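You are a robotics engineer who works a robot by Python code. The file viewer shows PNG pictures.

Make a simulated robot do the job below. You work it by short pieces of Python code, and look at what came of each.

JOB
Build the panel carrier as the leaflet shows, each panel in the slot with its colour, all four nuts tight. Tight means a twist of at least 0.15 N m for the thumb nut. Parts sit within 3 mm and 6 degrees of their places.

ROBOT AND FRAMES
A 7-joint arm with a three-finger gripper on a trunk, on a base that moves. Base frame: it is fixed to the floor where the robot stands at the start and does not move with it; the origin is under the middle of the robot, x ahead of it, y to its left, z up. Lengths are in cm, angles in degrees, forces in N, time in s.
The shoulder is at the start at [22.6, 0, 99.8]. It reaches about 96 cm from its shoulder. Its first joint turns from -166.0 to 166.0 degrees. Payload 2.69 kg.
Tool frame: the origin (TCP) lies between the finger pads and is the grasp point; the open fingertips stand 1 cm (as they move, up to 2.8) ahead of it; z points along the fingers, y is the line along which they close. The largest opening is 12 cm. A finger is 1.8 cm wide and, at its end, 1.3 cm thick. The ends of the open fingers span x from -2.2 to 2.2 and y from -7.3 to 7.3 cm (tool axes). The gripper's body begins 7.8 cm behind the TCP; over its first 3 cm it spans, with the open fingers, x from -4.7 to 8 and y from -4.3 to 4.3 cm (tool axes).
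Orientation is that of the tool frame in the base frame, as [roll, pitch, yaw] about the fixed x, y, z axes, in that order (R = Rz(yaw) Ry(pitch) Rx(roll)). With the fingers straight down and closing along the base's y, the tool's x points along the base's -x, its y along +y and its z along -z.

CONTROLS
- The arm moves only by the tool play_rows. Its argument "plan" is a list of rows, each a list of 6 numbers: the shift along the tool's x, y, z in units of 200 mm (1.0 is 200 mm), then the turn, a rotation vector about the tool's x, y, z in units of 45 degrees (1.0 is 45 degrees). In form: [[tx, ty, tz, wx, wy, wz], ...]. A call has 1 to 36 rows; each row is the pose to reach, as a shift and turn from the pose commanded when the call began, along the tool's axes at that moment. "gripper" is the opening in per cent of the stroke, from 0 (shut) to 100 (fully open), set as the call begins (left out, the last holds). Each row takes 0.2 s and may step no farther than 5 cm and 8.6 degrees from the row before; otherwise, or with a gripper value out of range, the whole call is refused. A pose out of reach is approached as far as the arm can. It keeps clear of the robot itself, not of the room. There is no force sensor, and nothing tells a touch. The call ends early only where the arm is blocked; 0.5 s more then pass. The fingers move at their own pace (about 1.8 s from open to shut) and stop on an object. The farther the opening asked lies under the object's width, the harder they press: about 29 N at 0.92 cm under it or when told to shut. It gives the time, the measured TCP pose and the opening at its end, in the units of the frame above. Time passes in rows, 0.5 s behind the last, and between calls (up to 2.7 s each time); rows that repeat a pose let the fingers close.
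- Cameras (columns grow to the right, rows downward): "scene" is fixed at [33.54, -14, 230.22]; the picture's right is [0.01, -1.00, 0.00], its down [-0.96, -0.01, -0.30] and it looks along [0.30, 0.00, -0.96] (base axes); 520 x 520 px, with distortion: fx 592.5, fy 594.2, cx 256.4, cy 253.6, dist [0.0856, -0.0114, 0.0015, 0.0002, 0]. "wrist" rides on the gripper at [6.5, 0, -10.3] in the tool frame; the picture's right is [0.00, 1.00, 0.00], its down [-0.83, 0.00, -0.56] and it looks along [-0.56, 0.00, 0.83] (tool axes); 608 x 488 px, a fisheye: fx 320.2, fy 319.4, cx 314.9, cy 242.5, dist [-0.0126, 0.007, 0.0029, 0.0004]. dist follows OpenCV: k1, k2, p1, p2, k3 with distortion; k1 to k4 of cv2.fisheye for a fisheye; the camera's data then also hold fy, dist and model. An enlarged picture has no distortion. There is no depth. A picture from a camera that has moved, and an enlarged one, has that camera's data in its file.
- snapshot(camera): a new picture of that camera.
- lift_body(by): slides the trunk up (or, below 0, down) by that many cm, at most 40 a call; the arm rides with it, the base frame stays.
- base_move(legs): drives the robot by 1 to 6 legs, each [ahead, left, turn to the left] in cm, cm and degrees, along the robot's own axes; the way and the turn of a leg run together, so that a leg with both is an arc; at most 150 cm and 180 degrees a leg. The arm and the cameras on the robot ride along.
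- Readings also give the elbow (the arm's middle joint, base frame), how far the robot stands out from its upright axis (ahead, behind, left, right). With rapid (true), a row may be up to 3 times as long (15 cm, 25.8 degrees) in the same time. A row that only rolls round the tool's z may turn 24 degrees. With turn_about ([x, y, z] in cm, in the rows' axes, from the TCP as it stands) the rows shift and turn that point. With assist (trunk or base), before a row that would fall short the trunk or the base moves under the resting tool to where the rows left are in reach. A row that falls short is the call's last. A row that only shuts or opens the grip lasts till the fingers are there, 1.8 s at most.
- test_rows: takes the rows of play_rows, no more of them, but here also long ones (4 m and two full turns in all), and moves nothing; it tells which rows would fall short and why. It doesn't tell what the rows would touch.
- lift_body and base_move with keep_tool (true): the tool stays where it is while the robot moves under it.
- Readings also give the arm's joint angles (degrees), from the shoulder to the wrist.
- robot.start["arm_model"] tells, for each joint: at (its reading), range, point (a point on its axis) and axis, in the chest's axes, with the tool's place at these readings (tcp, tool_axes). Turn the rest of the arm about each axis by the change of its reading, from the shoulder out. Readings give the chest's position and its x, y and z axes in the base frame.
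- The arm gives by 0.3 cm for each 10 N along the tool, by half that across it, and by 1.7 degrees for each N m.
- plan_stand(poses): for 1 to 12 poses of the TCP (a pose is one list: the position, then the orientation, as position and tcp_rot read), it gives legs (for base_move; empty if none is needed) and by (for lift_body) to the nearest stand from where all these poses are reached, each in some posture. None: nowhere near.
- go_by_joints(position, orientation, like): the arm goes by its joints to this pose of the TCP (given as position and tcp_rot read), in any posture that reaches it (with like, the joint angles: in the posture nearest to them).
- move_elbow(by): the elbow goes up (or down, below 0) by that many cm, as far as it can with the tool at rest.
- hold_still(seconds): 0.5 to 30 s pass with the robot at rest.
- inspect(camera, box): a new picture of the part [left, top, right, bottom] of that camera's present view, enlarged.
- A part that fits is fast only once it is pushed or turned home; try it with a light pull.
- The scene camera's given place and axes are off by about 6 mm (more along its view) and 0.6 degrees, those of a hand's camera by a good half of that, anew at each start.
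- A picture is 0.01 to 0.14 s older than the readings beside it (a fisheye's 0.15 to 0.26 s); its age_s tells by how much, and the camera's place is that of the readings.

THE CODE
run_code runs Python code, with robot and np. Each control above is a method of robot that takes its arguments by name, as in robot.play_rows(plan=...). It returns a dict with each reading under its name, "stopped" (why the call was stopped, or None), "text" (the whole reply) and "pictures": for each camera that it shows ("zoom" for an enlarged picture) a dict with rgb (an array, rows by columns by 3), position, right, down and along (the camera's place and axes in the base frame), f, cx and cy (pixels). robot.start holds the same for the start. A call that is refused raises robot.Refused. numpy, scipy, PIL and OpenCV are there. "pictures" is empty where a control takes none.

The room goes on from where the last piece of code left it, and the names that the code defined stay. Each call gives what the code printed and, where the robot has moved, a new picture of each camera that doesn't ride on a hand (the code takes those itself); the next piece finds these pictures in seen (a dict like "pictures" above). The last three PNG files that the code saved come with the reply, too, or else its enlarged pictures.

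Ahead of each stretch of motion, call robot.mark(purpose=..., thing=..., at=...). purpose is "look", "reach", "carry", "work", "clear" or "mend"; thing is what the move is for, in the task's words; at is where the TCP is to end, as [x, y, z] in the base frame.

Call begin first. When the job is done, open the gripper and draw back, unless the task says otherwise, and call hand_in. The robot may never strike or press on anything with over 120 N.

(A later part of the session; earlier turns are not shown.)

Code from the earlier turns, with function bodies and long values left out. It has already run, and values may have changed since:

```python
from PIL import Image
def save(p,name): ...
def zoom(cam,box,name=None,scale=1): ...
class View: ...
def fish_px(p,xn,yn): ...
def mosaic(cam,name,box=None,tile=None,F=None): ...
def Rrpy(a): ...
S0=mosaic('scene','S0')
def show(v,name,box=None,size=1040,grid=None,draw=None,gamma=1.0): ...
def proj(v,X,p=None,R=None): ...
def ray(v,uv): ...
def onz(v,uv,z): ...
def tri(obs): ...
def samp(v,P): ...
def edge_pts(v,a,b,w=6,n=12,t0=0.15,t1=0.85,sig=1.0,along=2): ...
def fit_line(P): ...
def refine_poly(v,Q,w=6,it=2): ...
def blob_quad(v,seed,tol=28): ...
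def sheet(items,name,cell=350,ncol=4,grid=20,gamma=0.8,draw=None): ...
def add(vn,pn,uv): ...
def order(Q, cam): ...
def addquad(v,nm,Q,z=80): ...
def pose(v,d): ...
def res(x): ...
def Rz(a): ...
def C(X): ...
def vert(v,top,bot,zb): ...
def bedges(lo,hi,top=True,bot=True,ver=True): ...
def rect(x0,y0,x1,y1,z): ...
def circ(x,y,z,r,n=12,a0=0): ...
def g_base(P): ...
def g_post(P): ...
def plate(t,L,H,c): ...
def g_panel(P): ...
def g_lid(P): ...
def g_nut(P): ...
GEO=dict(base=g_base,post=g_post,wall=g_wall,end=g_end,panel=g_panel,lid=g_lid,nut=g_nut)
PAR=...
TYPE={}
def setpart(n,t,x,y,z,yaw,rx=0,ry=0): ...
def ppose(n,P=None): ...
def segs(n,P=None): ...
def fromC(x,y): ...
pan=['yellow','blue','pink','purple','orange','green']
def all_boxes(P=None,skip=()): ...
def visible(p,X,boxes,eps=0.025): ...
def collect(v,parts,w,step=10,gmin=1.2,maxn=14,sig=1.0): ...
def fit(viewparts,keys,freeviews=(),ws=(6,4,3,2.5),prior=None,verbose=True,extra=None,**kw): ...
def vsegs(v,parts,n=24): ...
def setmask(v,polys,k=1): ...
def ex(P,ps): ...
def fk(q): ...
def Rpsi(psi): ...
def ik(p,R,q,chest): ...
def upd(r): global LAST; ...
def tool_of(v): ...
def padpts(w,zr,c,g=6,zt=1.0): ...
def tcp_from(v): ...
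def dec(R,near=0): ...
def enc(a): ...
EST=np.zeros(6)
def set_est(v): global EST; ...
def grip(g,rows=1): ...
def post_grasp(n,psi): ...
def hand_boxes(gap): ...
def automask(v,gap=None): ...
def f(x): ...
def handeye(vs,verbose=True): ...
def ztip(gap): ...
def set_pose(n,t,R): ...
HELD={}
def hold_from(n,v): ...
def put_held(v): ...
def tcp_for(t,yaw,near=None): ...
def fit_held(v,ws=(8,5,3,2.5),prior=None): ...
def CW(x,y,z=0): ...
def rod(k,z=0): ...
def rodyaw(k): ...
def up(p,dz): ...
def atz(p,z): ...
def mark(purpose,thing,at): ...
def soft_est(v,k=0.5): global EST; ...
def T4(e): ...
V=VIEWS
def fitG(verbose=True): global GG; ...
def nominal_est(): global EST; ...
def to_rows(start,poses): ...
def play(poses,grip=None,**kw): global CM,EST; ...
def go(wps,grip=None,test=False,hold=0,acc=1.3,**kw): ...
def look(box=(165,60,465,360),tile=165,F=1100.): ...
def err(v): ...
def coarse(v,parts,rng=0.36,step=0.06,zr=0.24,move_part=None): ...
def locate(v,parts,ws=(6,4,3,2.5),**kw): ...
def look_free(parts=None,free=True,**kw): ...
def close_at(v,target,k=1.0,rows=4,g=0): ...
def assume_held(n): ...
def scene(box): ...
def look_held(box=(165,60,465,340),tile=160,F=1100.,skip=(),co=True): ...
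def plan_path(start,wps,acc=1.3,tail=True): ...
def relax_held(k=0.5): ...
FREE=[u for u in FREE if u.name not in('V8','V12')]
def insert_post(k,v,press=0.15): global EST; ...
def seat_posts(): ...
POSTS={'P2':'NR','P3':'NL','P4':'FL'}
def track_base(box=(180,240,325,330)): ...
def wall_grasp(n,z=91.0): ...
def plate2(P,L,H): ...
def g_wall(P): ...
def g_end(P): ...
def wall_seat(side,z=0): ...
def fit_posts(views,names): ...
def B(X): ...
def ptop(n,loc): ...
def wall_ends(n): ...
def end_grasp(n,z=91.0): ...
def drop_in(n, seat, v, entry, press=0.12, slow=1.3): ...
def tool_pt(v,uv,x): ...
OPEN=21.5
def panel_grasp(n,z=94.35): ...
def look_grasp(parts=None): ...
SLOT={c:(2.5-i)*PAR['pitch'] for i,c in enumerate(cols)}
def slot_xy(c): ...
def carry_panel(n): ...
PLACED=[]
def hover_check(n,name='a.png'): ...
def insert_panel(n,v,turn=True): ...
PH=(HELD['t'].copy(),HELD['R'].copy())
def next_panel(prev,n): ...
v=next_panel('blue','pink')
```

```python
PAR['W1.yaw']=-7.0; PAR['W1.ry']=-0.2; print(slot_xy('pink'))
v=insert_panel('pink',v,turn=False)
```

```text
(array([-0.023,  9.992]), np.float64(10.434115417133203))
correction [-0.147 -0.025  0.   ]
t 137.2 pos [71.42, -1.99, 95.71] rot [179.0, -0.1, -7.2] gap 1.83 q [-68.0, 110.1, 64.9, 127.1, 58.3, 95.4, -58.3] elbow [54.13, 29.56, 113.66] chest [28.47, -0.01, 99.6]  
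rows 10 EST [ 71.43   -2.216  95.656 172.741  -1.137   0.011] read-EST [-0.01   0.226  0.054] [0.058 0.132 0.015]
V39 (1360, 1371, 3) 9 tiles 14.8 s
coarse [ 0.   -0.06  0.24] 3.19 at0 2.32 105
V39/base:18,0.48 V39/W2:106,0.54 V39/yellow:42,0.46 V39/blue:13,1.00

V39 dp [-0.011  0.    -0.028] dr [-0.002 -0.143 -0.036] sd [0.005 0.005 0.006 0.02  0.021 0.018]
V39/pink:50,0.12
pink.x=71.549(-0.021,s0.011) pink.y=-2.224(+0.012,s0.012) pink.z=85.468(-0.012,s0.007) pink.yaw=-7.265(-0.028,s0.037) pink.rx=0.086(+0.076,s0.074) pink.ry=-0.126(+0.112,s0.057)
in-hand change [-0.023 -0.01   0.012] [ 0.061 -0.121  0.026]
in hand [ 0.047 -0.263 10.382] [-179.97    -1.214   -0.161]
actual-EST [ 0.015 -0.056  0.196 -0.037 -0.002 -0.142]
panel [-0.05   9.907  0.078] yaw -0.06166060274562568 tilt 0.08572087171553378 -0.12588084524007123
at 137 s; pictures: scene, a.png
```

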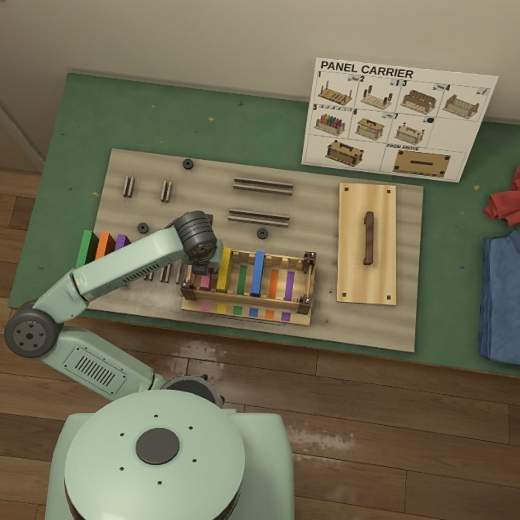

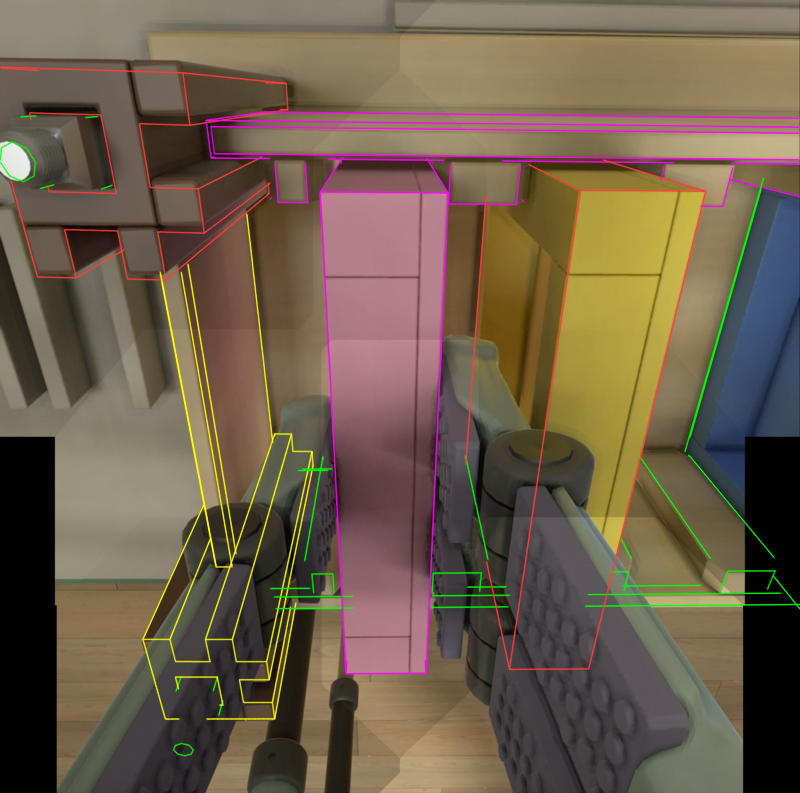

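```python
v=next_panel('pink','purple')
```

```text
t 137.8 pos [71.43, -1.91, 95.63] rot [179.0, 0.0, -7.1] gap 2.56 q [-68.0, 110.1, 65.0, 127.1, 58.4, 95.3, -58.3] elbow [54.13, 29.56, 113.66] chest [28.47, -0.01, 99.58]  
nominal-EST [ 0.003  0.002 -0.001 -0.001  0.001 -0.01 ]
t 141.1 pos [74.67, 19.55, 94.41] rot [180.0, 0.0, -7.3] gap 2.56 q [-88.7, 104.2, 70.7, 114.2, 68.7, 101.1, -23.0] elbow [42.92, 34.52, 109.63] chest [28.46, -0.11, 99.89]  
rows 15 EST [ 74.736  19.385  94.35  172.63    0.      0.   ] read-EST [-0.066  0.165  0.06 ] [0.07 0.   0.  ]
V40 (1244, 1301, 3) 4 tiles 8.3 s
V40/purple:79,0.37 V40/orange:75,0.35 V40/green:23,0.15

V40 dp [-0.125 -0.063  0.029] dr [-0.014  0.002  0.161] sd [0.003 0.007 0.004 0.031 0.012 0.017]
actual-EST [-0.128 -0.084  0.029  0.161 -0.014  0.002]
actual-EST [-0.128 -0.084  0.029  0.161 -0.014  0.002]
t 141.9 pos [74.66, 19.61, 94.35] rot [179.6, 0.0, -7.3] gap 1.91 q [-88.7, 104.1, 70.6, 114.2, 68.6, 101.0, -22.9] elbow [42.92, 34.52, 109.63] chest [28.46, -0.12, 99.89]  
t 146.6 pos [69.11, -21.92, 103.73] rot [178.7, 0.0, -7.3] gap 1.82 q [-29.9, 115.0, 61.5, 111.5, 55.4, 103.1, -85.4] elbow [67.88, 13.21, 116.14] chest [28.45, -0.07, 99.68]  
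rows 21 EST [ 69.072 -22.103 103.768 172.741  -1.137   0.011] read-EST [ 0.038  0.183 -0.038] [-0.041 -0.153  0.154]
V41 (1360, 1371, 3) 9 tiles 15.5 s
coarse [ 0.   -0.18  0.  ] 3.35 at0 1.73 181
V41/base:46,0.20 V41/yellow:10,0.32 V41/blue:80,0.21 V41/W1:68,0.74 V41/W2:100,0.85

V41 dp [-0.048  0.075 -0.001] dr [-0.148 -0.058  0.004] sd [0.009 0.008 0.007 0.019 0.023 0.015]
V41/base:46,0.10 V41/yellow:10,0.09 V41/blue:80,0.17 V41/W1:68,0.74 V41/W2:96,0.48
W1.x=64.936(+0.021,s0.014) W1.y=-11.437(-0.008,s0.009) W1.yaw=-6.912(+0.088,s0.083) W2.x=75.790(+0.005,s0.010) W2.y=-12.788(-0.017,s0.006) W2.yaw=-187.297(+0.017,s0.050) yellow.x=71.077(-0.000,s0.069) yellow.y=-6.094(-0.002,s0.012) yellow.yaw=-7.324(-0.048,s0.154) blue.x=70.153(-0.002,s0.008) blue.y=-14.071(+0.005,s0.005) blue.yaw=-7.244(+0.051,s0.061) pink.x=71.549(+0.000,s0.070) pink.y=-2.224(+0.000,s0.070) pink.yaw=-7.265(+0.000,s0.210) W1.ry=-0.488(-0.288,s0.123) W2.ry=0.064(+0.067,s0.067)
V41 dp [-0.007 -0.005  0.026] dr [-0.006 -0.033  0.002] sd [0.015 0.012 0.01  0.026 0.035 0.039]
coarse [-0.08  0.    0.08] 3.79 at0 1.4 40
V41/purple:68,0.27
purple.x=69.179(+0.034,s0.003) purple.y=-22.226(-0.004,s0.008) purple.z=93.422(+0.072,s0.004) purple.yaw=-7.265(-0.067,s0.042) purple.rx=-0.102(+0.052,s0.045) purple.ry=-0.224(-0.133,s0.022)
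in-hand change [ 0.114 -0.011  0.008] [0.069 0.124 0.07 ]
in hand [ 0.098 -0.263 10.356] [179.987  -1.198  -0.007]
actual-EST [-0.038 -0.138  0.013  0.005 -0.154 -0.091]
slot [  0.003 -10.09 ] width 10.341388534439549 panel [  0.106 -10.234   8.032] yaw -0.061948800363558654 tilt -0.10167243428790215 -0.22415798447124835
at 147 s; pictures: scene, b.png, a.png
```

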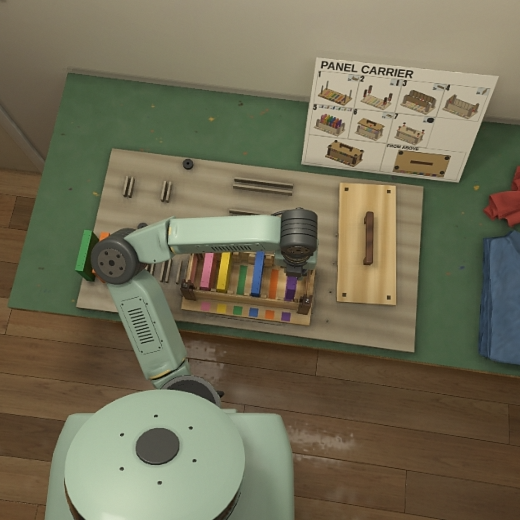

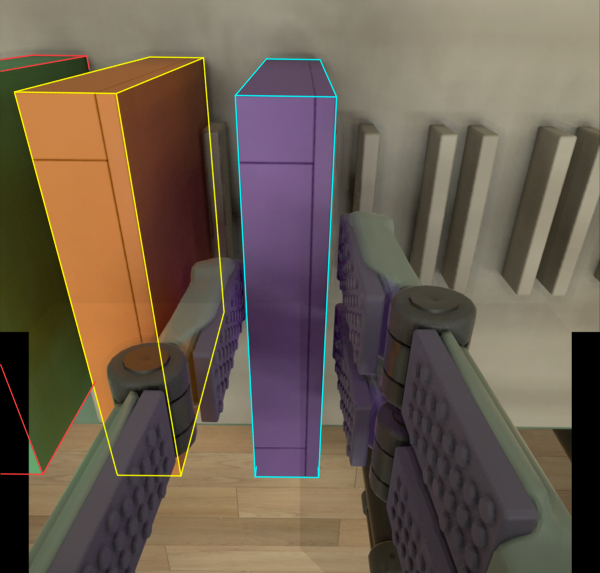

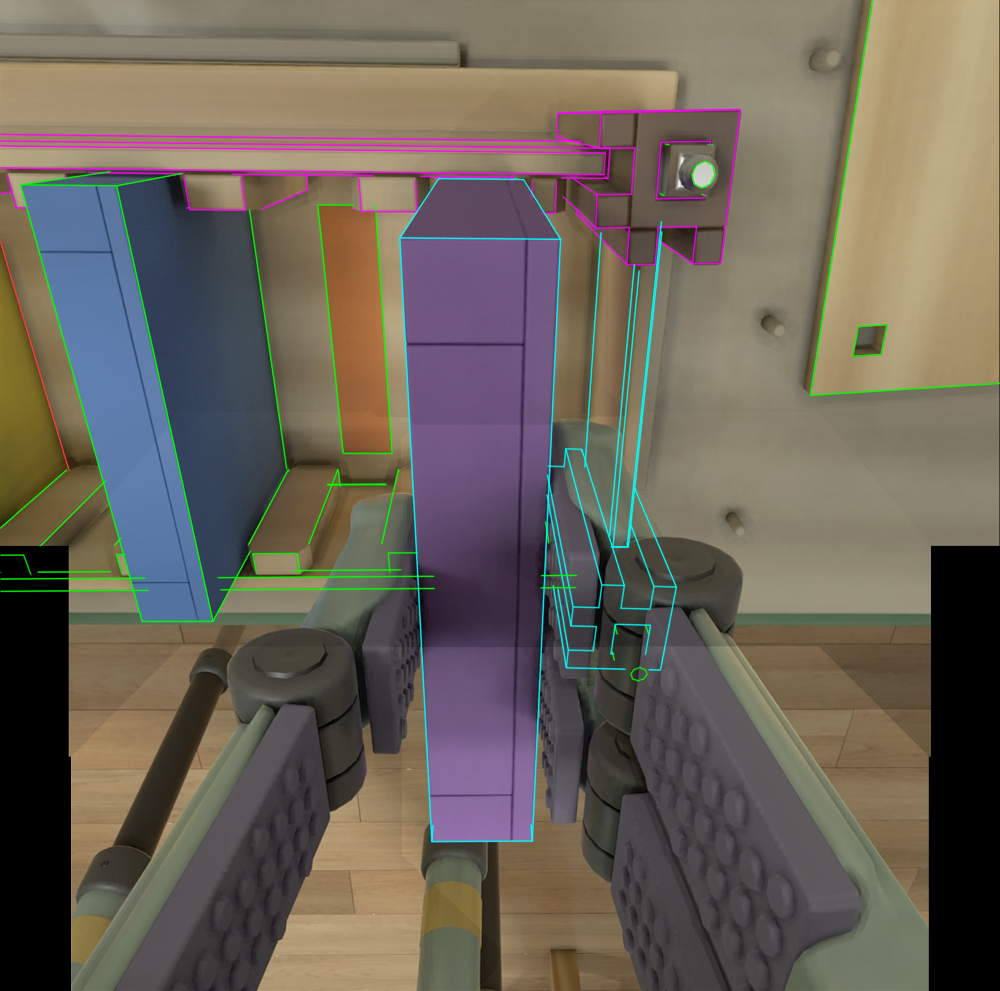

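```python
v=insert_panel('purple',v,turn=False)
def panel_grasp(n,z=94.35):
    t,R=ppose(n); return np.r_[t[0]+0.12,t[1]+0.07,z,PAR[n+'.yaw']+180,0,0]
```

```text
correction [-0.084  0.155  0.   ]
t 148.8 pos [69.05, -21.51, 95.84] rot [178.7, 0.1, -7.3] gap 1.82 q [-31.2, 109.0, 68.4, 120.5, 62.5, 96.5, -87.7] elbow [68.93, 14.55, 112.81] chest [28.48, -0.08, 99.93]  
rows 10 EST [ 68.997 -21.963  95.616 172.741  -1.137   0.011] read-EST [0.053 0.453 0.224] [-0.04  -0.14   0.253]
V42 (1360, 1371, 3) 9 tiles 14.4 s
coarse [0.   0.   0.12] 3.14 at0 2.94 114
V42/base:46,0.17 V42/W1:15,1.13 V42/W2:118,0.51 V42/blue:12,0.06

V42 dp [ 0.006  0.025 -0.004] dr [-0.166  0.042  0.061] sd [0.005 0.006 0.005 0.023 0.022 0.017]
V42/purple:47,0.19
purple.x=69.090(-0.024,s0.013) purple.y=-21.953(+0.009,s0.017) purple.z=85.368(-0.008,s0.008) purple.yaw=-7.205(+0.004,s0.042) purple.rx=-0.054(+0.060,s0.100) purple.ry=0.065(+0.156,s0.069)
in-hand change [-0.025 -0.006  0.008] [ 0.04  -0.162 -0.008]
in hand [ 0.073 -0.27  10.363] [179.993  -1.238  -0.169]
actual-EST [-0.003 -0.012  0.118  0.061 -0.167  0.041]
panel [-0.016 -9.975 -0.022] yaw -0.002141878960755683 tilt -0.05404930762748011 0.06496384435422208
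at 149 s; pictures: scene, a.png
```

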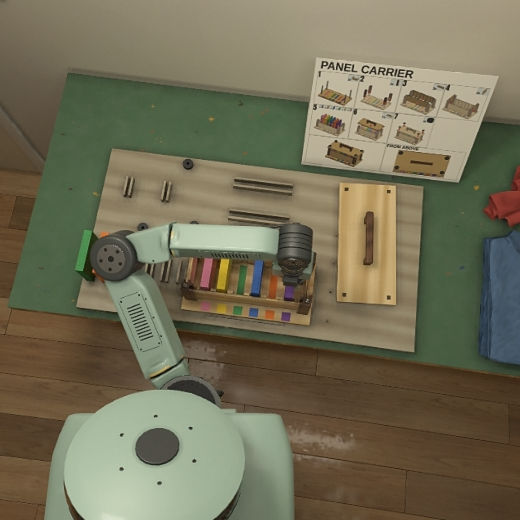

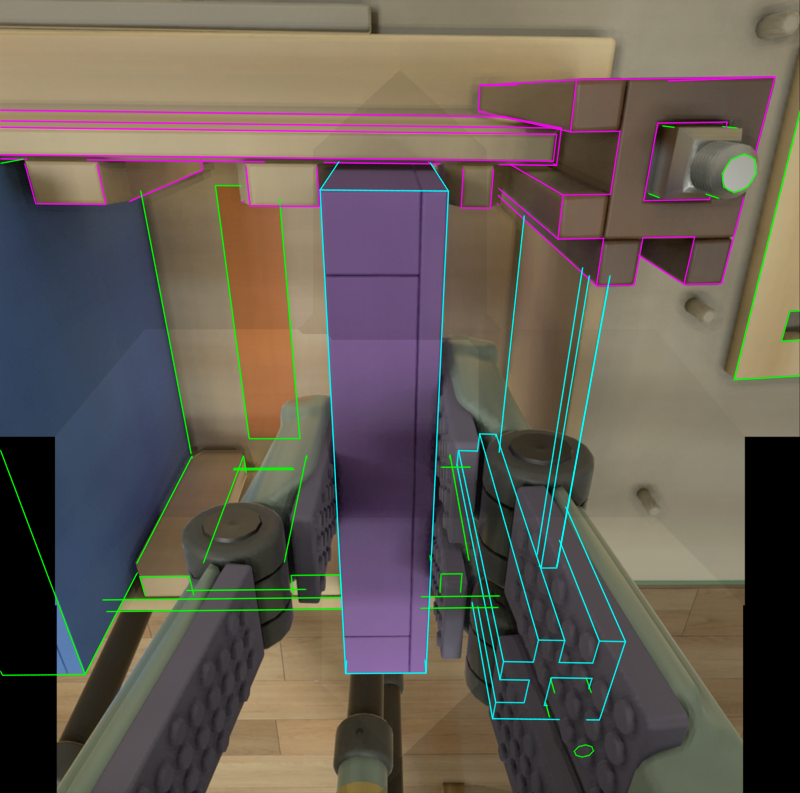

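```python
v=next_panel('purple','orange')
```

```text
t 149.8 pos [68.9, -21.58, 95.52] rot [178.7, 0.1, -7.3] gap 2.55 q [-31.3, 108.9, 68.6, 120.7, 62.7, 96.3, -87.7] elbow [69.05, 14.38, 112.66] chest [28.49, -0.09, 99.91]  
nominal-EST [-0.001 -0.008  0.001  0.002 -0.006 -0.005]
t 154.0 pos [75.41, 23.62, 94.3] rot [-179.9, 0.2, -7.2] gap 2.55 q [-90.3, 105.5, 73.3, 109.1, 69.6, 100.3, -15.8] elbow [41.54, 34.34, 110.5] chest [28.48, -0.01, 99.66]  
rows 20 EST [ 75.388  23.533  94.35  172.625   0.      0.   ] read-EST [ 0.022  0.087 -0.05 ] [0.175 0.124 0.186]
V43 (1244, 1301, 3) 4 tiles 7.9 s
V43/orange:85,0.44 V43/green:73,0.43

V43 dp [ 0.025 -0.076  0.025] dr [0.086 0.085 0.2  ] sd [0.003 0.007 0.004 0.028 0.014 0.021]
actual-EST [ 0.006 -0.082  0.036  0.2    0.085  0.085]
actual-EST [ 0.006 -0.082  0.036  0.2    0.085  0.085]
t 155.0 pos [75.39, 23.58, 94.27] rot [179.6, 0.2, -7.3] gap 1.85 q [-90.3, 105.4, 73.2, 109.0, 69.4, 100.3, -15.6] elbow [41.78, 34.43, 110.27] chest [28.47, -0.02, 99.66]  
t 159.7 pos [69.7, -17.73, 103.71] rot [179.0, -0.1, -7.1] gap 1.85 q [-38.7, 116.7, 60.8, 114.2, 52.8, 101.3, -79.8] elbow [65.05, 16.94, 117.4] chest [28.48, -0.01, 99.71]  
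rows 21 EST [ 69.577 -18.134 103.768 172.741  -1.137   0.011] read-EST [ 0.123  0.404 -0.058] [0.158 0.132 0.013]
V44 (1360, 1371, 3) 9 tiles 16.5 s
coarse [0.06 0.   0.  ] 3.23 at0 2.77 207
V44/base:26,0.11 V44/yellow:22,0.30 V44/blue:54,0.28 V44/purple:44,0.53 V44/W1:61,0.88 V44/W2:136,0.51

V44 dp [ 0.02  -0.063 -0.003] dr [ 0.133 -0.023  0.097] sd [0.008 0.008 0.006 0.019 0.023 0.011]
V44/base:26,0.15 V44/yellow:22,0.22 V44/blue:54,0.22 V44/purple:44,0.32 V44/W1:62,0.53 V44/W2:138,0.53
W1.x=64.942(+0.006,s0.017) W1.y=-11.419(+0.017,s0.010) W1.yaw=-6.960(-0.047,s0.116) W2.x=75.796(+0.006,s0.009) W2.y=-12.790(-0.001,s0.006) W2.yaw=-187.256(+0.040,s0.039) yellow.x=71.101(+0.024,s0.017) yellow.y=-6.092(+0.002,s0.007) yellow.yaw=-7.300(+0.024,s0.114) blue.x=70.154(+0.001,s0.008) blue.y=-14.062(+0.009,s0.006) blue.yaw=-7.231(+0.013,s0.066) pink.x=71.549(+0.000,s0.070) pink.y=-2.224(+0.000,s0.070) pink.yaw=-7.265(+0.000,s0.210) purple.x=69.097(+0.007,s0.006) purple.y=-21.957(-0.004,s0.007) purple.yaw=-7.216(-0.011,s0.098) W1.ry=-0.439(+0.049,s0.110) W2.ry=0.013(-0.051,s0.059)
V44 dp [-0.008  0.009  0.01 ] dr [-0.013 -0.038  0.022] sd [0.016 0.014 0.009 0.027 0.039 0.035]
coarse [ 0.12 -0.04  0.  ] 3.62 at0 1.61 40
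V44/orange:70,0.20
orange.x=69.614(+0.051,s0.003) orange.y=-18.086(-0.015,s0.006) orange.z=93.482(+0.063,s0.004) orange.yaw=-7.097(-0.013,s0.033) orange.rx=0.183(+0.064,s0.038) orange.ry=-0.323(-0.262,s0.019)
in-hand change [-0.072 -0.015 -0.063] [0.096 0.252 0.018]
in hand [-0.088 -0.267 10.285] [-179.959   -1.225    0.119]
actual-EST [ 0.081 -0.045  0.002  0.119  0.12  -0.063]
slot [ 0.001 -6.068] width 10.367134947868493 panel [ 0.019 -6.072  8.092] yaw 0.1064763658753547 tilt 0.1834948154648751 -0.32262093680409065
at 160 s; pictures: scene, b.png, a.png
```

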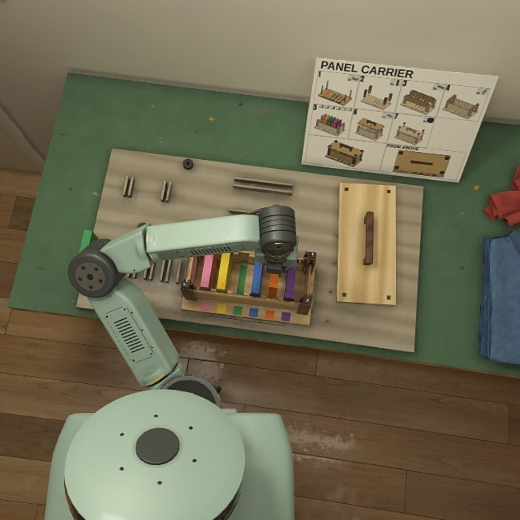

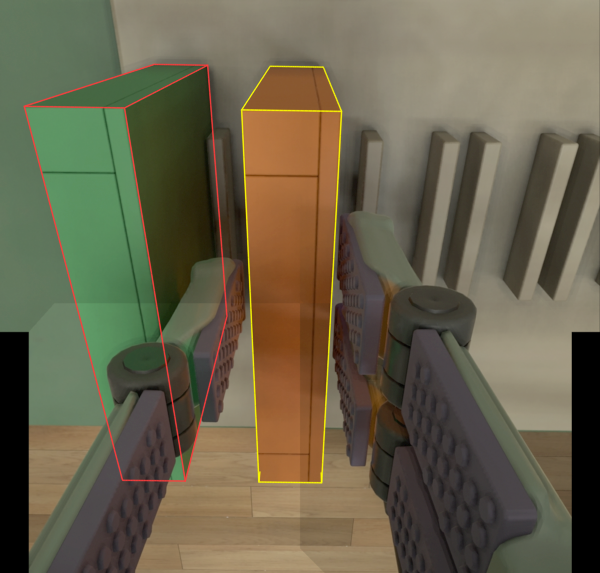

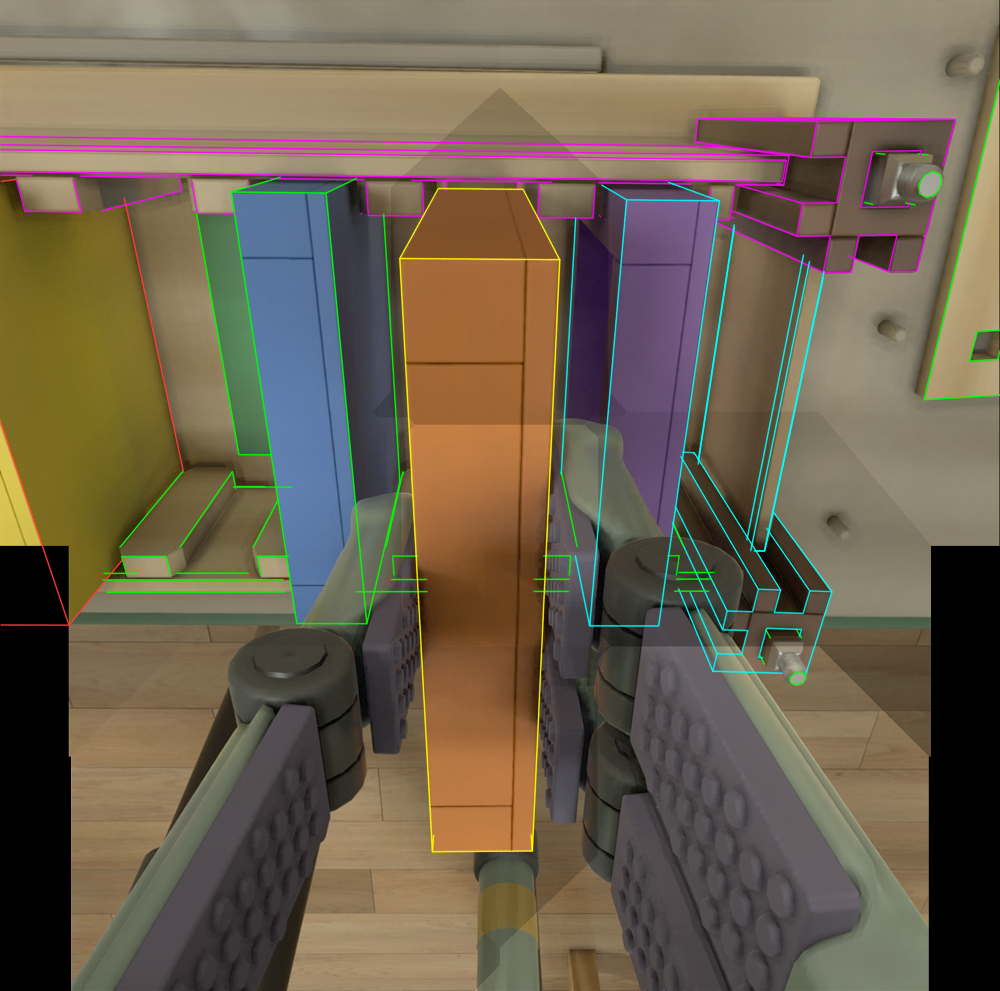

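```python
v=insert_panel('orange',v,turn=False)
```

```text
correction [-0.017  0.007  0.   ]
t 161.8 pos [69.6, -17.72, 95.48] rot [179.0, 0.0, -7.1] gap 1.85 q [-39.4, 111.5, 68.1, 123.0, 59.9, 94.3, -82.1] elbow [66.06, 18.37, 114.11] chest [28.46, 0.0, 99.69]  
rows 10 EST [ 69.562 -18.128  95.556 172.741  -1.137   0.011] read-EST [ 0.038  0.408 -0.076] [0.159 0.144 0.112]
V45 (1360, 1371, 3) 9 tiles 16.1 s
coarse [0.   0.06 0.24] 2.82 at0 1.91 150
V45/W1:5,1.00 V45/W2:117,0.45 V45/yellow:12,0.07 V45/blue:46,0.76 V45/purple:39,0.85

V45 dp [-0.062 -0.033 -0.048] dr [ 0.077 -0.179  0.066] sd [0.005 0.005 0.003 0.017 0.022 0.012]
V45/orange:51,0.11
orange.x=69.473(-0.035,s0.010) orange.y=-17.998(+0.010,s0.011) orange.z=85.429(-0.012,s0.007) orange.yaw=-7.138(+0.011,s0.035) orange.rx=0.204(+0.064,s0.065) orange.ry=-0.242(+0.199,s0.054)
in-hand change [-0.036 -0.006  0.012] [ 0.039 -0.205 -0.015]
in hand [-0.124 -0.273 10.296] [-179.946   -1.263   -0.086]
actual-EST [-0.03   0.034  0.173  0.065  0.077 -0.18 ]
panel [-0.132 -6.003  0.039] yaw 0.065073768758932 tilt 0.20424550233130503 -0.2417376063766054
at 162 s; pictures: scene, a.png
```

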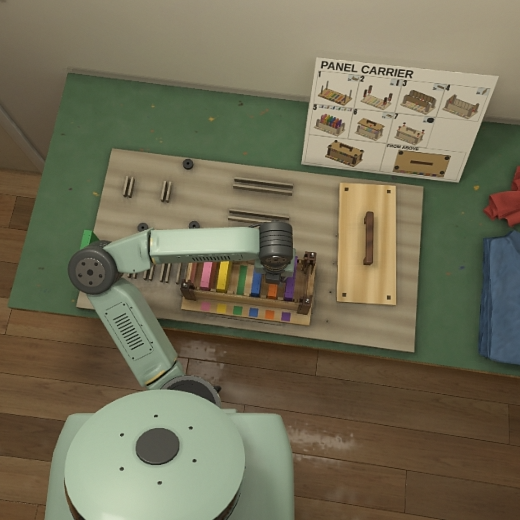

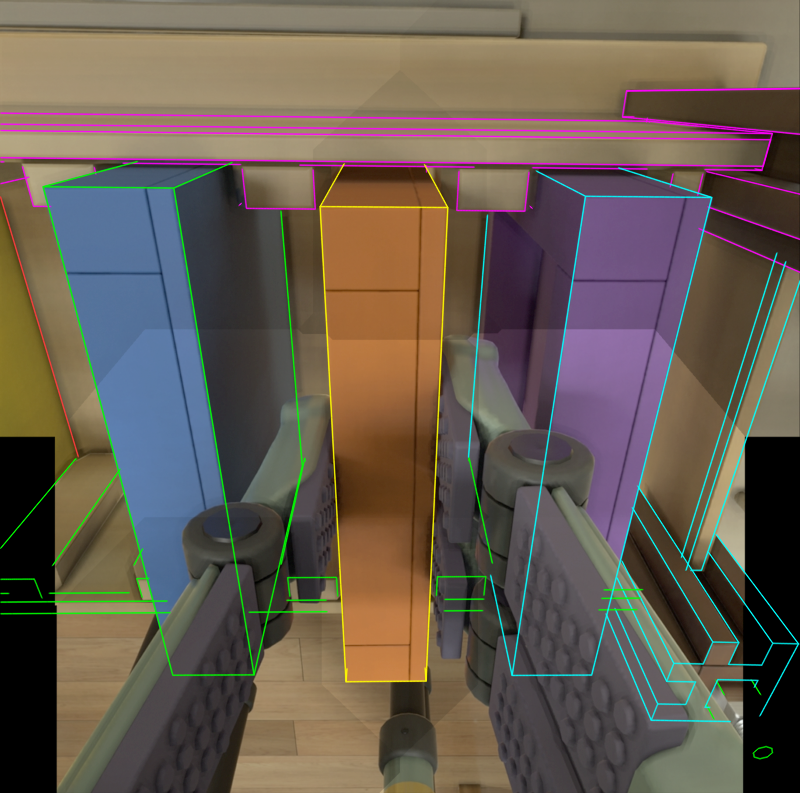

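```python
def next_panel(prev,n):
    HELD['n']=None; PAR[prev+'.z']=PAR['base.z']; PAR[prev+'.rx']=0; PAR[prev+'.ry']=0; PLACED.append(prev)
    mark('clear',prev+' panel',EST)
    grip(OPEN); fitG(False); nominal_est()
    g=panel_grasp(n); g[0]-=0.06; mark('reach',n+' panel',g)
    a=atz(EST,101.2); a[4:]=0
    r=go([(a,3.0,1.5),(atz(g,100),4.4,1.8),(g,2.0)])
    v=look_grasp([m for m in pan if m not in PLACED]+['N2','N3']); d=err(v); show(v,'b.png',size=600,draw=vsegs(v,list(TYPE)),gamma=0.7)
    assert np.abs(d[:3]).max()<0.3
    r=grip(0); assert 1.6<r['finger_gap']<2.1
    HELD.update(n=n,t=PH[0].copy(),R=PH[1].copy()); PAR[n+'.z']=PAR['zk']
    tg=tcp_for(CW(*slot_xy(n)[0],PAR['wH']+0.8),PAR['base.yaw'],172)
    mark('carry',n+' panel into its slot',up(tg,-8.0))
    top=109.0; L=B(EST[:3])[1]; a=atz(EST,top); b=atz(tg,top)
    r=go([(atz(EST,106.5),4.4,5.0),(a+(b-a)*0.4,4.4,3),(a+(b-a)*0.8,4.4,2),(atz(b,108.2),4.4,1.2),(tg,2.5)]); v=hover_check(n); FREE.append(v); return v
v=next_panel('orange','green')
```

```text
t 162.4 pos [69.54, -17.71, 95.51] rot [179.1, 0.2, -7.1] gap 2.57 q [-39.4, 111.3, 68.3, 123.1, 60.1, 94.1, -82.1] elbow [66.0, 18.58, 113.92] chest [28.47, -0.01, 99.66]  
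nominal-EST [ 0.005 -0.003 -0.001  0.007  0.004 -0.002]
t 166.8 pos [75.81, 27.91, 94.34] rot [179.9, 0.2, -7.1] gap 2.57 q [-91.3, 105.1, 74.5, 103.6, 71.2, 101.1, -9.1] elbow [41.11, 34.55, 110.11] chest [28.47, -0.01, 99.63]  
rows 21 EST [ 75.858  27.611  94.35  172.613   0.      0.   ] read-EST [-0.048  0.299 -0.01 ] [ 0.287 -0.075  0.211]
V46 (1244, 1301, 3) 4 tiles 7.5 s
V46/green:82,0.28

V46 dp [0.045 0.011 0.189] dr [-0.022  0.104  0.199] sd [0.005 0.01  0.005 0.04  0.019 0.033]
actual-EST [ 0.023 -0.015  0.2    0.199 -0.022  0.104]
actual-EST [ 0.023 -0.015  0.2    0.199 -0.022  0.104]
t 167.6 pos [75.71, 27.75, 94.44] rot [179.7, 0.2, -7.4] gap 1.85 q [-91.3, 105.0, 74.5, 103.5, 71.0, 101.1, -9.0] elbow [41.11, 34.55, 110.11] chest [28.48, -0.02, 99.63]  
t 171.6 pos [70.66, -9.79, 103.69] rot [178.9, -0.1, -7.2] gap 1.84 q [-53.2, 114.9, 57.6, 117.9, 51.8, 102.3, -69.7] elbow [59.84, 23.56, 116.74] chest [28.48, -0.02, 99.71]  
rows 19 EST [ 70.576 -10.16  103.768 172.741  -1.137   0.011] read-EST [ 0.084  0.37  -0.078] [0.058 0.033 0.027]
V47 (1360, 1371, 3) 9 tiles 18.4 s
coarse [ 0.12 -0.06  0.12] 3.3 at0 2.79 244
V47/yellow:54,0.81 V47/blue:43,0.64 V47/pink:66,0.63 V47/purple:19,0.30 V47/orange:49,0.42 V47/W1:25,0.92 V47/W2:128,0.47

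V47 dp [-0.088  0.071 -0.047] dr [-0.083 -0.189  0.094] sd [0.008 0.012 0.004 0.03  0.022 0.008]
V47/yellow:56,0.25 V47/blue:43,0.19 V47/pink:66,0.24 V47/purple:18,0.11 V47/orange:49,0.26 V47/W1:26,0.77 V47/W2:130,0.47
W1.x=64.920(-0.022,s0.032) W1.y=-11.419(+0.000,s0.026) W1.yaw=-7.106(-0.147,s0.090) W2.x=75.791(-0.005,s0.026) W2.y=-12.800(-0.011,s0.025) W2.yaw=-187.272(-0.016,s0.053) yellow.x=71.100(-0.002,s0.026) yellow.y=-6.081(+0.011,s0.025) yellow.yaw=-7.327(-0.027,s0.077) blue.x=70.159(+0.005,s0.025) blue.y=-14.071(-0.009,s0.025) blue.yaw=-7.259(-0.028,s0.093) pink.x=71.560(+0.011,s0.027) pink.y=-2.248(-0.024,s0.025) pink.yaw=-7.184(+0.081,s0.068) purple.x=69.112(+0.015,s0.027) purple.y=-21.968(-0.011,s0.026) purple.yaw=-7.125(+0.091,s0.102) orange.x=69.473(-0.000,s0.026) orange.y=-17.992(+0.007,s0.025) orange.yaw=-7.069(+0.069,s0.081) W1.ry=-0.477(-0.038,s0.175) W2.ry=0.100(+0.087,s0.050)
V47 dp [-0.001  0.037 -0.013] dr [-0.117 -0.011 -0.007] sd [0.027 0.028 0.007 0.033 0.033 0.052]
coarse [-0.04  0.    0.08] 3.65 at0 2.37 40
V47/green:70,0.22
green.x=70.769(+0.036,s0.003) green.y=-10.151(-0.003,s0.007) green.z=93.424(+0.052,s0.004) green.yaw=-7.166(-0.050,s0.038) green.rx=-0.198(+0.002,s0.039) green.ry=-0.438(-0.238,s0.020)
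in-hand change [ 0.076 -0.007  0.029] [0.032 0.235 0.055]
in hand [ 0.06  -0.259 10.377] [-179.997   -1.161    0.104]
actual-EST [ 0.066  0.002  0.035  0.085 -0.2   -0.201]
slot [-0.019  1.954] width 10.437394096622704 panel [0.17  1.945 8.034] yaw 0.03714589376690025 tilt -0.1983704506686962 -0.4378849266701653
at 172 s; pictures: scene, b.png, a.png
```

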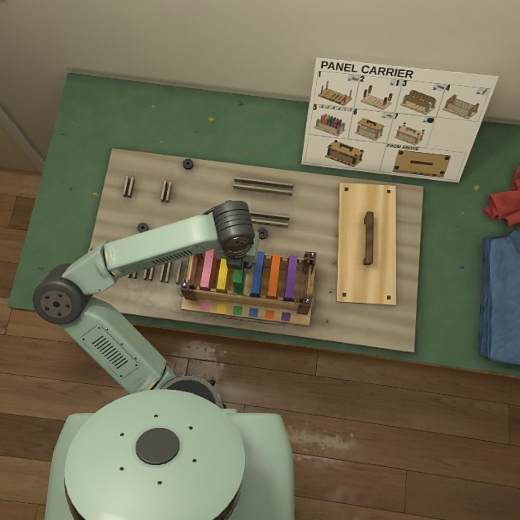

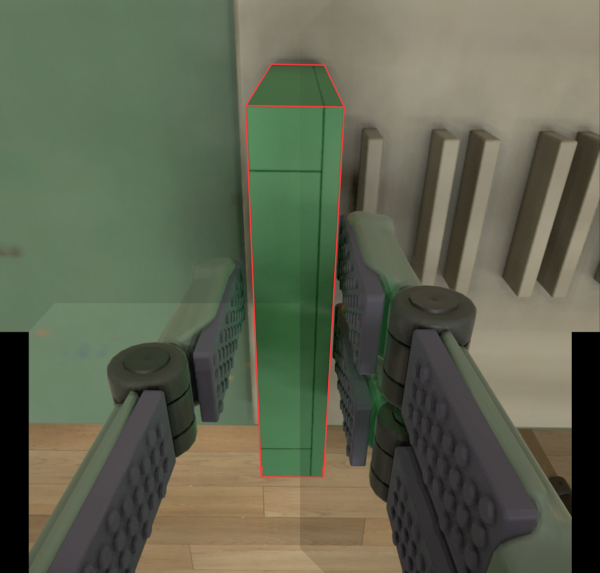

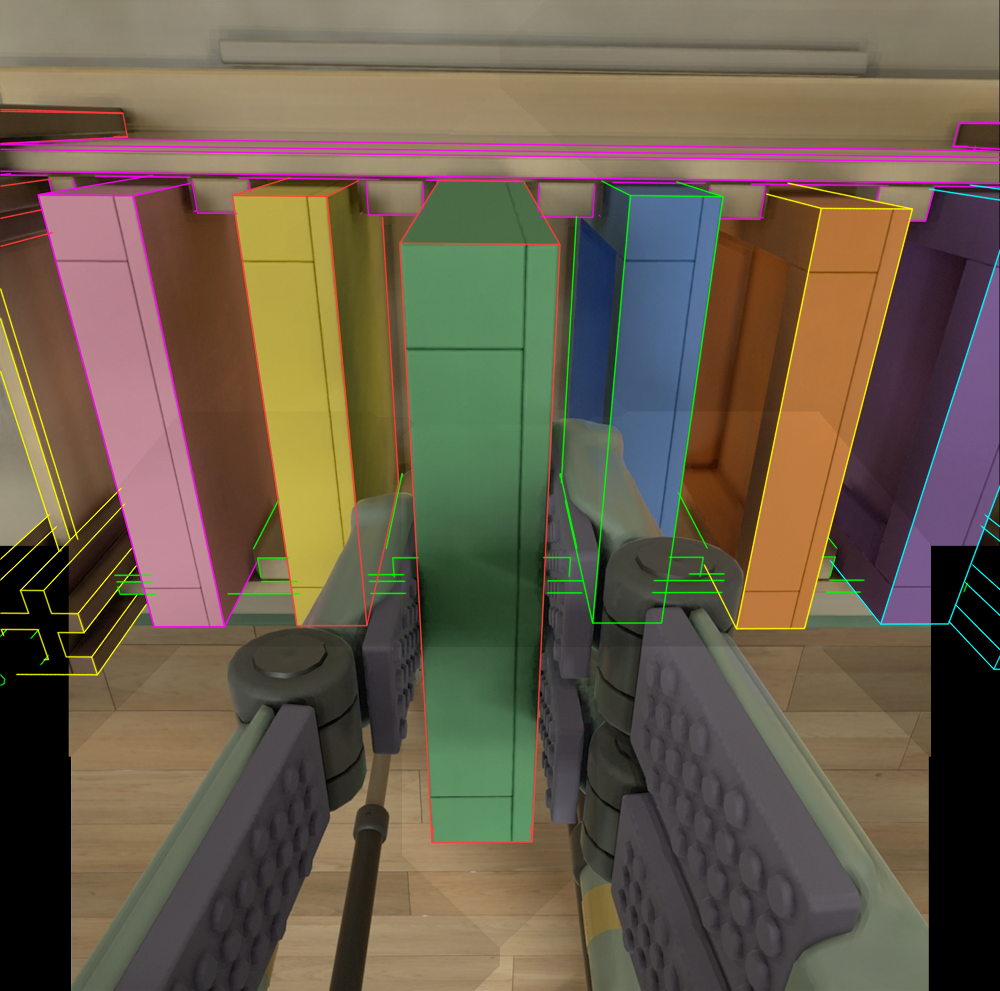

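```python
v=insert_panel('green',v,turn=False)
def g_lid(P):
    lo,hi=(-P['lx'],-P['ly'],0),(P['lx'],P['ly'],P['lt']); S=bedges(lo,hi,bot=False,ver=False); h=P['lh']
    for sx in(-1,1):
        for sy in(-1,1): S+=rect(sx*P['rx']-h,sy*P['ry']-h,sx*P['rx']+h,sy*P['ry']+h,P['lt'])
    a,b=(P['hx']-P['hw'],P['hy']-P['hL'],P['h0']),(P['hx']+P['hw'],P['hy']+P['hL'],P['h1'])
    Bx=[[lo,hi],[a,b]]
    for s in(-1,1): Bx.append([(a[0],P['hy']+s*P['hp']-.8,0),(b[0],P['hy']+s*P['hp']+.8,a[2])])
    if P.get('hshow'): S+=bedges(a,b)+bedges(*Bx[2])+bedges(*Bx[3])
    return S,Bx
GEO['lid']=g_lid; PAR.update(hx=0,hy=0,hw=0.8,hL=6.2,h0=3.3,h1=4.9,hp=5,hshow=1)
a=show(S0,None,[1780,480,1960,880],size=800,draw=vsegs(S0,['lid']),gamma=.7); u=V['V16']; b=show(u,None,[30,380,330,860],size=800,draw=vsegs(u,['lid']),gamma=.7)
u=V['V23']; c=show(u,None,[650,1150,1050,1467],size=800,draw=vsegs(u,['lid']),gamma=.7)
out=np.zeros((800,a.shape[1]+b.shape[1]+c.shape[1],3),np.uint8); x=0
for im in(a,b,c): out[:im.shape[0],x:x+im.shape[1]]=im[:800]; x+=im.shape[1]
Image.fromarray(out).save('b.png')
```

```text
correction [-0.186  0.032  0.   ]
t 173.9 pos [70.26, -9.8, 95.79] rot [178.8, 0.0, -7.2] gap 1.84 q [-53.9, 109.2, 65.2, 126.9, 59.2, 95.7, -72.2] elbow [61.07, 25.12, 113.28] chest [28.48, -0.09, 99.93]  
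rows 10 EST [ 70.409 -10.131  95.614 172.741  -1.137   0.011] read-EST [-0.149  0.331  0.176] [ 0.059 -0.054  0.139]
V48 (1360, 1371, 3) 9 tiles 19.3 s
coarse [0.   0.   0.24] 3.03 at0 2.21 128
V48/W2:109,0.34 V48/yellow:51,0.58 V48/blue:40,0.44 V48/pink:1,1.52 V48/orange:7,0.42

V48 dp [-0.002  0.05  -0.086] dr [-0.111  0.067  0.062] sd [0.005 0.008 0.004 0.03  0.021 0.011]
V48/green:54,0.20
green.x=70.431(-0.041,s0.009) green.y=-10.067(+0.018,s0.010) green.z=85.384(-0.010,s0.006) green.yaw=-7.188(+0.003,s0.040) green.rx=0.011(+0.121,s0.060) green.ry=0.071(+0.243,s0.048)
in-hand change [-0.043 -0.013  0.01 ] [ 0.089 -0.256 -0.008]
in hand [ 0.018 -0.272 10.386] [-179.991   -1.25    -0.152]
actual-EST [-0.015  0.023  0.16   0.063 -0.112  0.066]
panel [-0.176  1.986 -0.006] yaw 0.014793823503365111 tilt 0.010909286065905209 0.07110216241916054
at 174 s; pictures: scene, a.png, b.png
```

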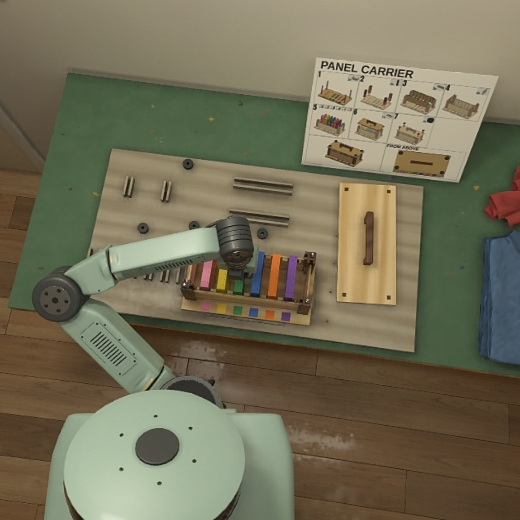

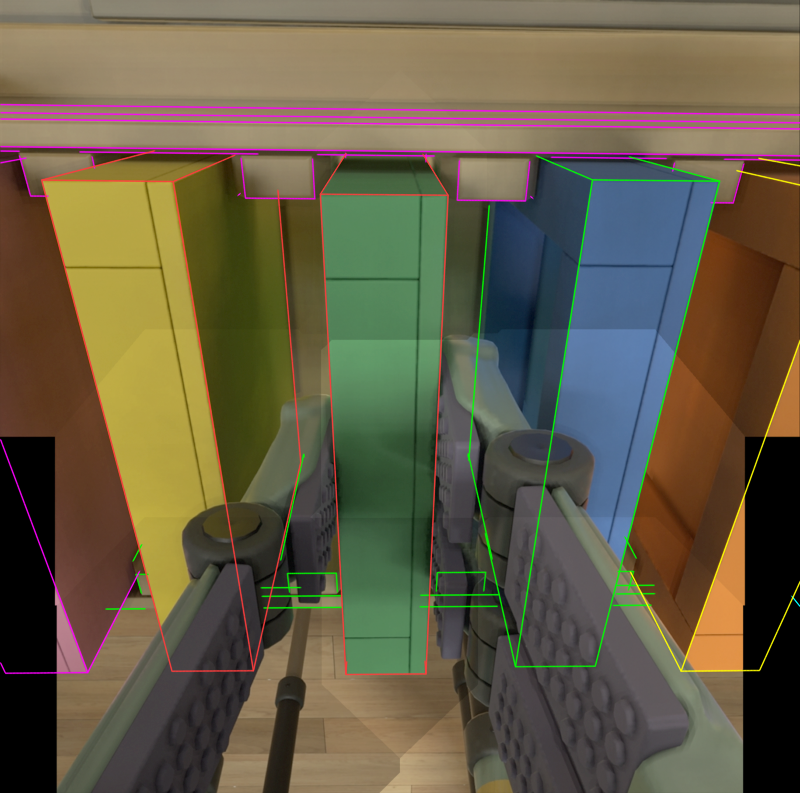

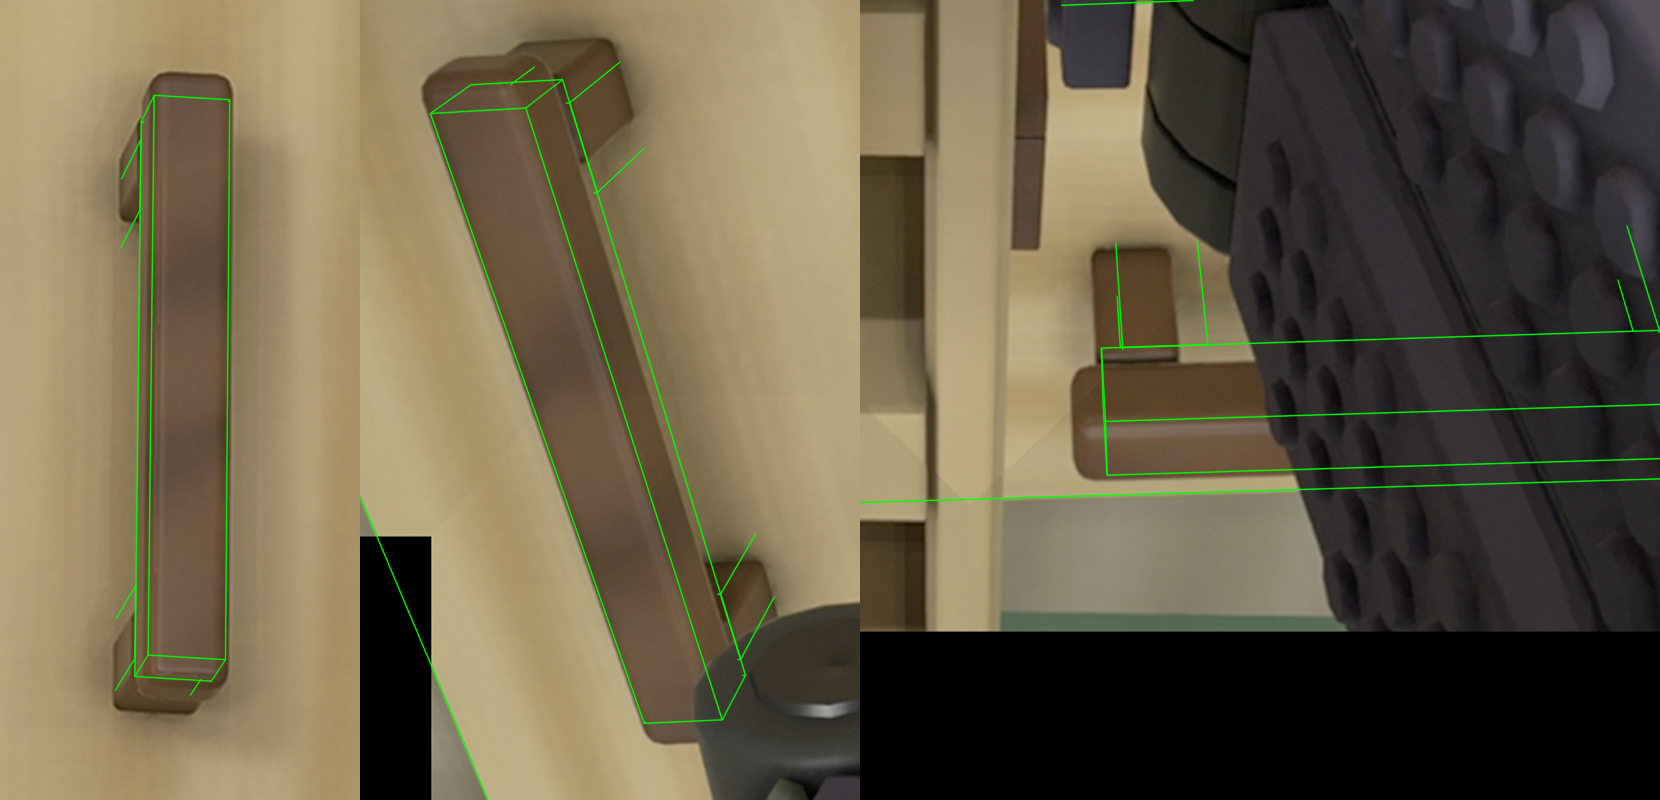

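```python
PAR.update(hw=0.87,hL=6.7,h0=3.55,h1=5.05,hp=5.5,hshow=0)
prev='green'; HELD['n']=None; PAR[prev+'.z']=PAR['base.z']; PAR[prev+'.rx']=0; PAR[prev+'.ry']=0; PLACED.append(prev)
mark('clear','green panel',EST)
grip(OPEN); fitG(False); nominal_est()
t,R=ppose('lid'); g=np.r_[t[:2],89.0,PAR['lid.yaw']+270,0,0]; print(g)
mark('reach','lid handle',g)
a=atz(EST,102.3); a[4:]=0; m=atz(EST+(g-EST)*0.75,102.3); m[4:]=0
r=go([(a,3.0,1.8),(m,4.5,4),(atz(g,97.5),4.4,2),(atz(g,95),3)])
v=look_grasp(['lid']); show(v,'a.png',size=900,draw=vsegs(v,list(TYPE)),gamma=0.8)
s=scene([170,228,330,330]); show(s,'b.png',size=1300,draw=vsegs(s,['base','W1','W2','E1','E2']+pan+list(POSTS)),gamma=0.8)
```

```text
t 174.6 pos [70.36, -9.86, 95.34] rot [178.8, 0.1, -7.2] gap 2.57 q [-53.9, 109.1, 65.5, 127.2, 59.5, 95.4, -72.3] elbow [60.76, 24.88, 113.25] chest [28.49, -0.09, 99.91]  
nominal-EST [ 0.004 -0.001  0.001  0.004 -0.008 -0.007]
[ 81.173 -42.113  89.    176.581   0.      0.   ]
t 178.0 pos [81.33, -41.73, 94.87] rot [-179.9, 0.2, -3.2] gap 2.57 q [6.5, 110.6, 88.8, 71.4, 70.6, 97.7, -76.3] elbow [71.64, -7.3, 112.61] chest [28.49, -0.15, 99.74]  
rows 16 EST [ 81.173 -42.113  95.    176.581   0.      0.   ] read-EST [ 0.157  0.383 -0.13 ] [0.219 0.111 0.194]
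V49 (1244, 1301, 3) 4 tiles 9.5 s
V49/lid:17,0.23

V49 dp [ 0.048 -0.086 -0.135] dr [ 0.002 -0.023  0.07 ] sd [0.047 0.027 0.015 0.065 0.062 0.057]
actual-EST [ 0.051 -0.094 -0.137  0.07   0.002 -0.023]
S11 (611, 958, 3) 6 tiles 8.0 s
at 178 s; pictures: scene, a.png, b.png
```

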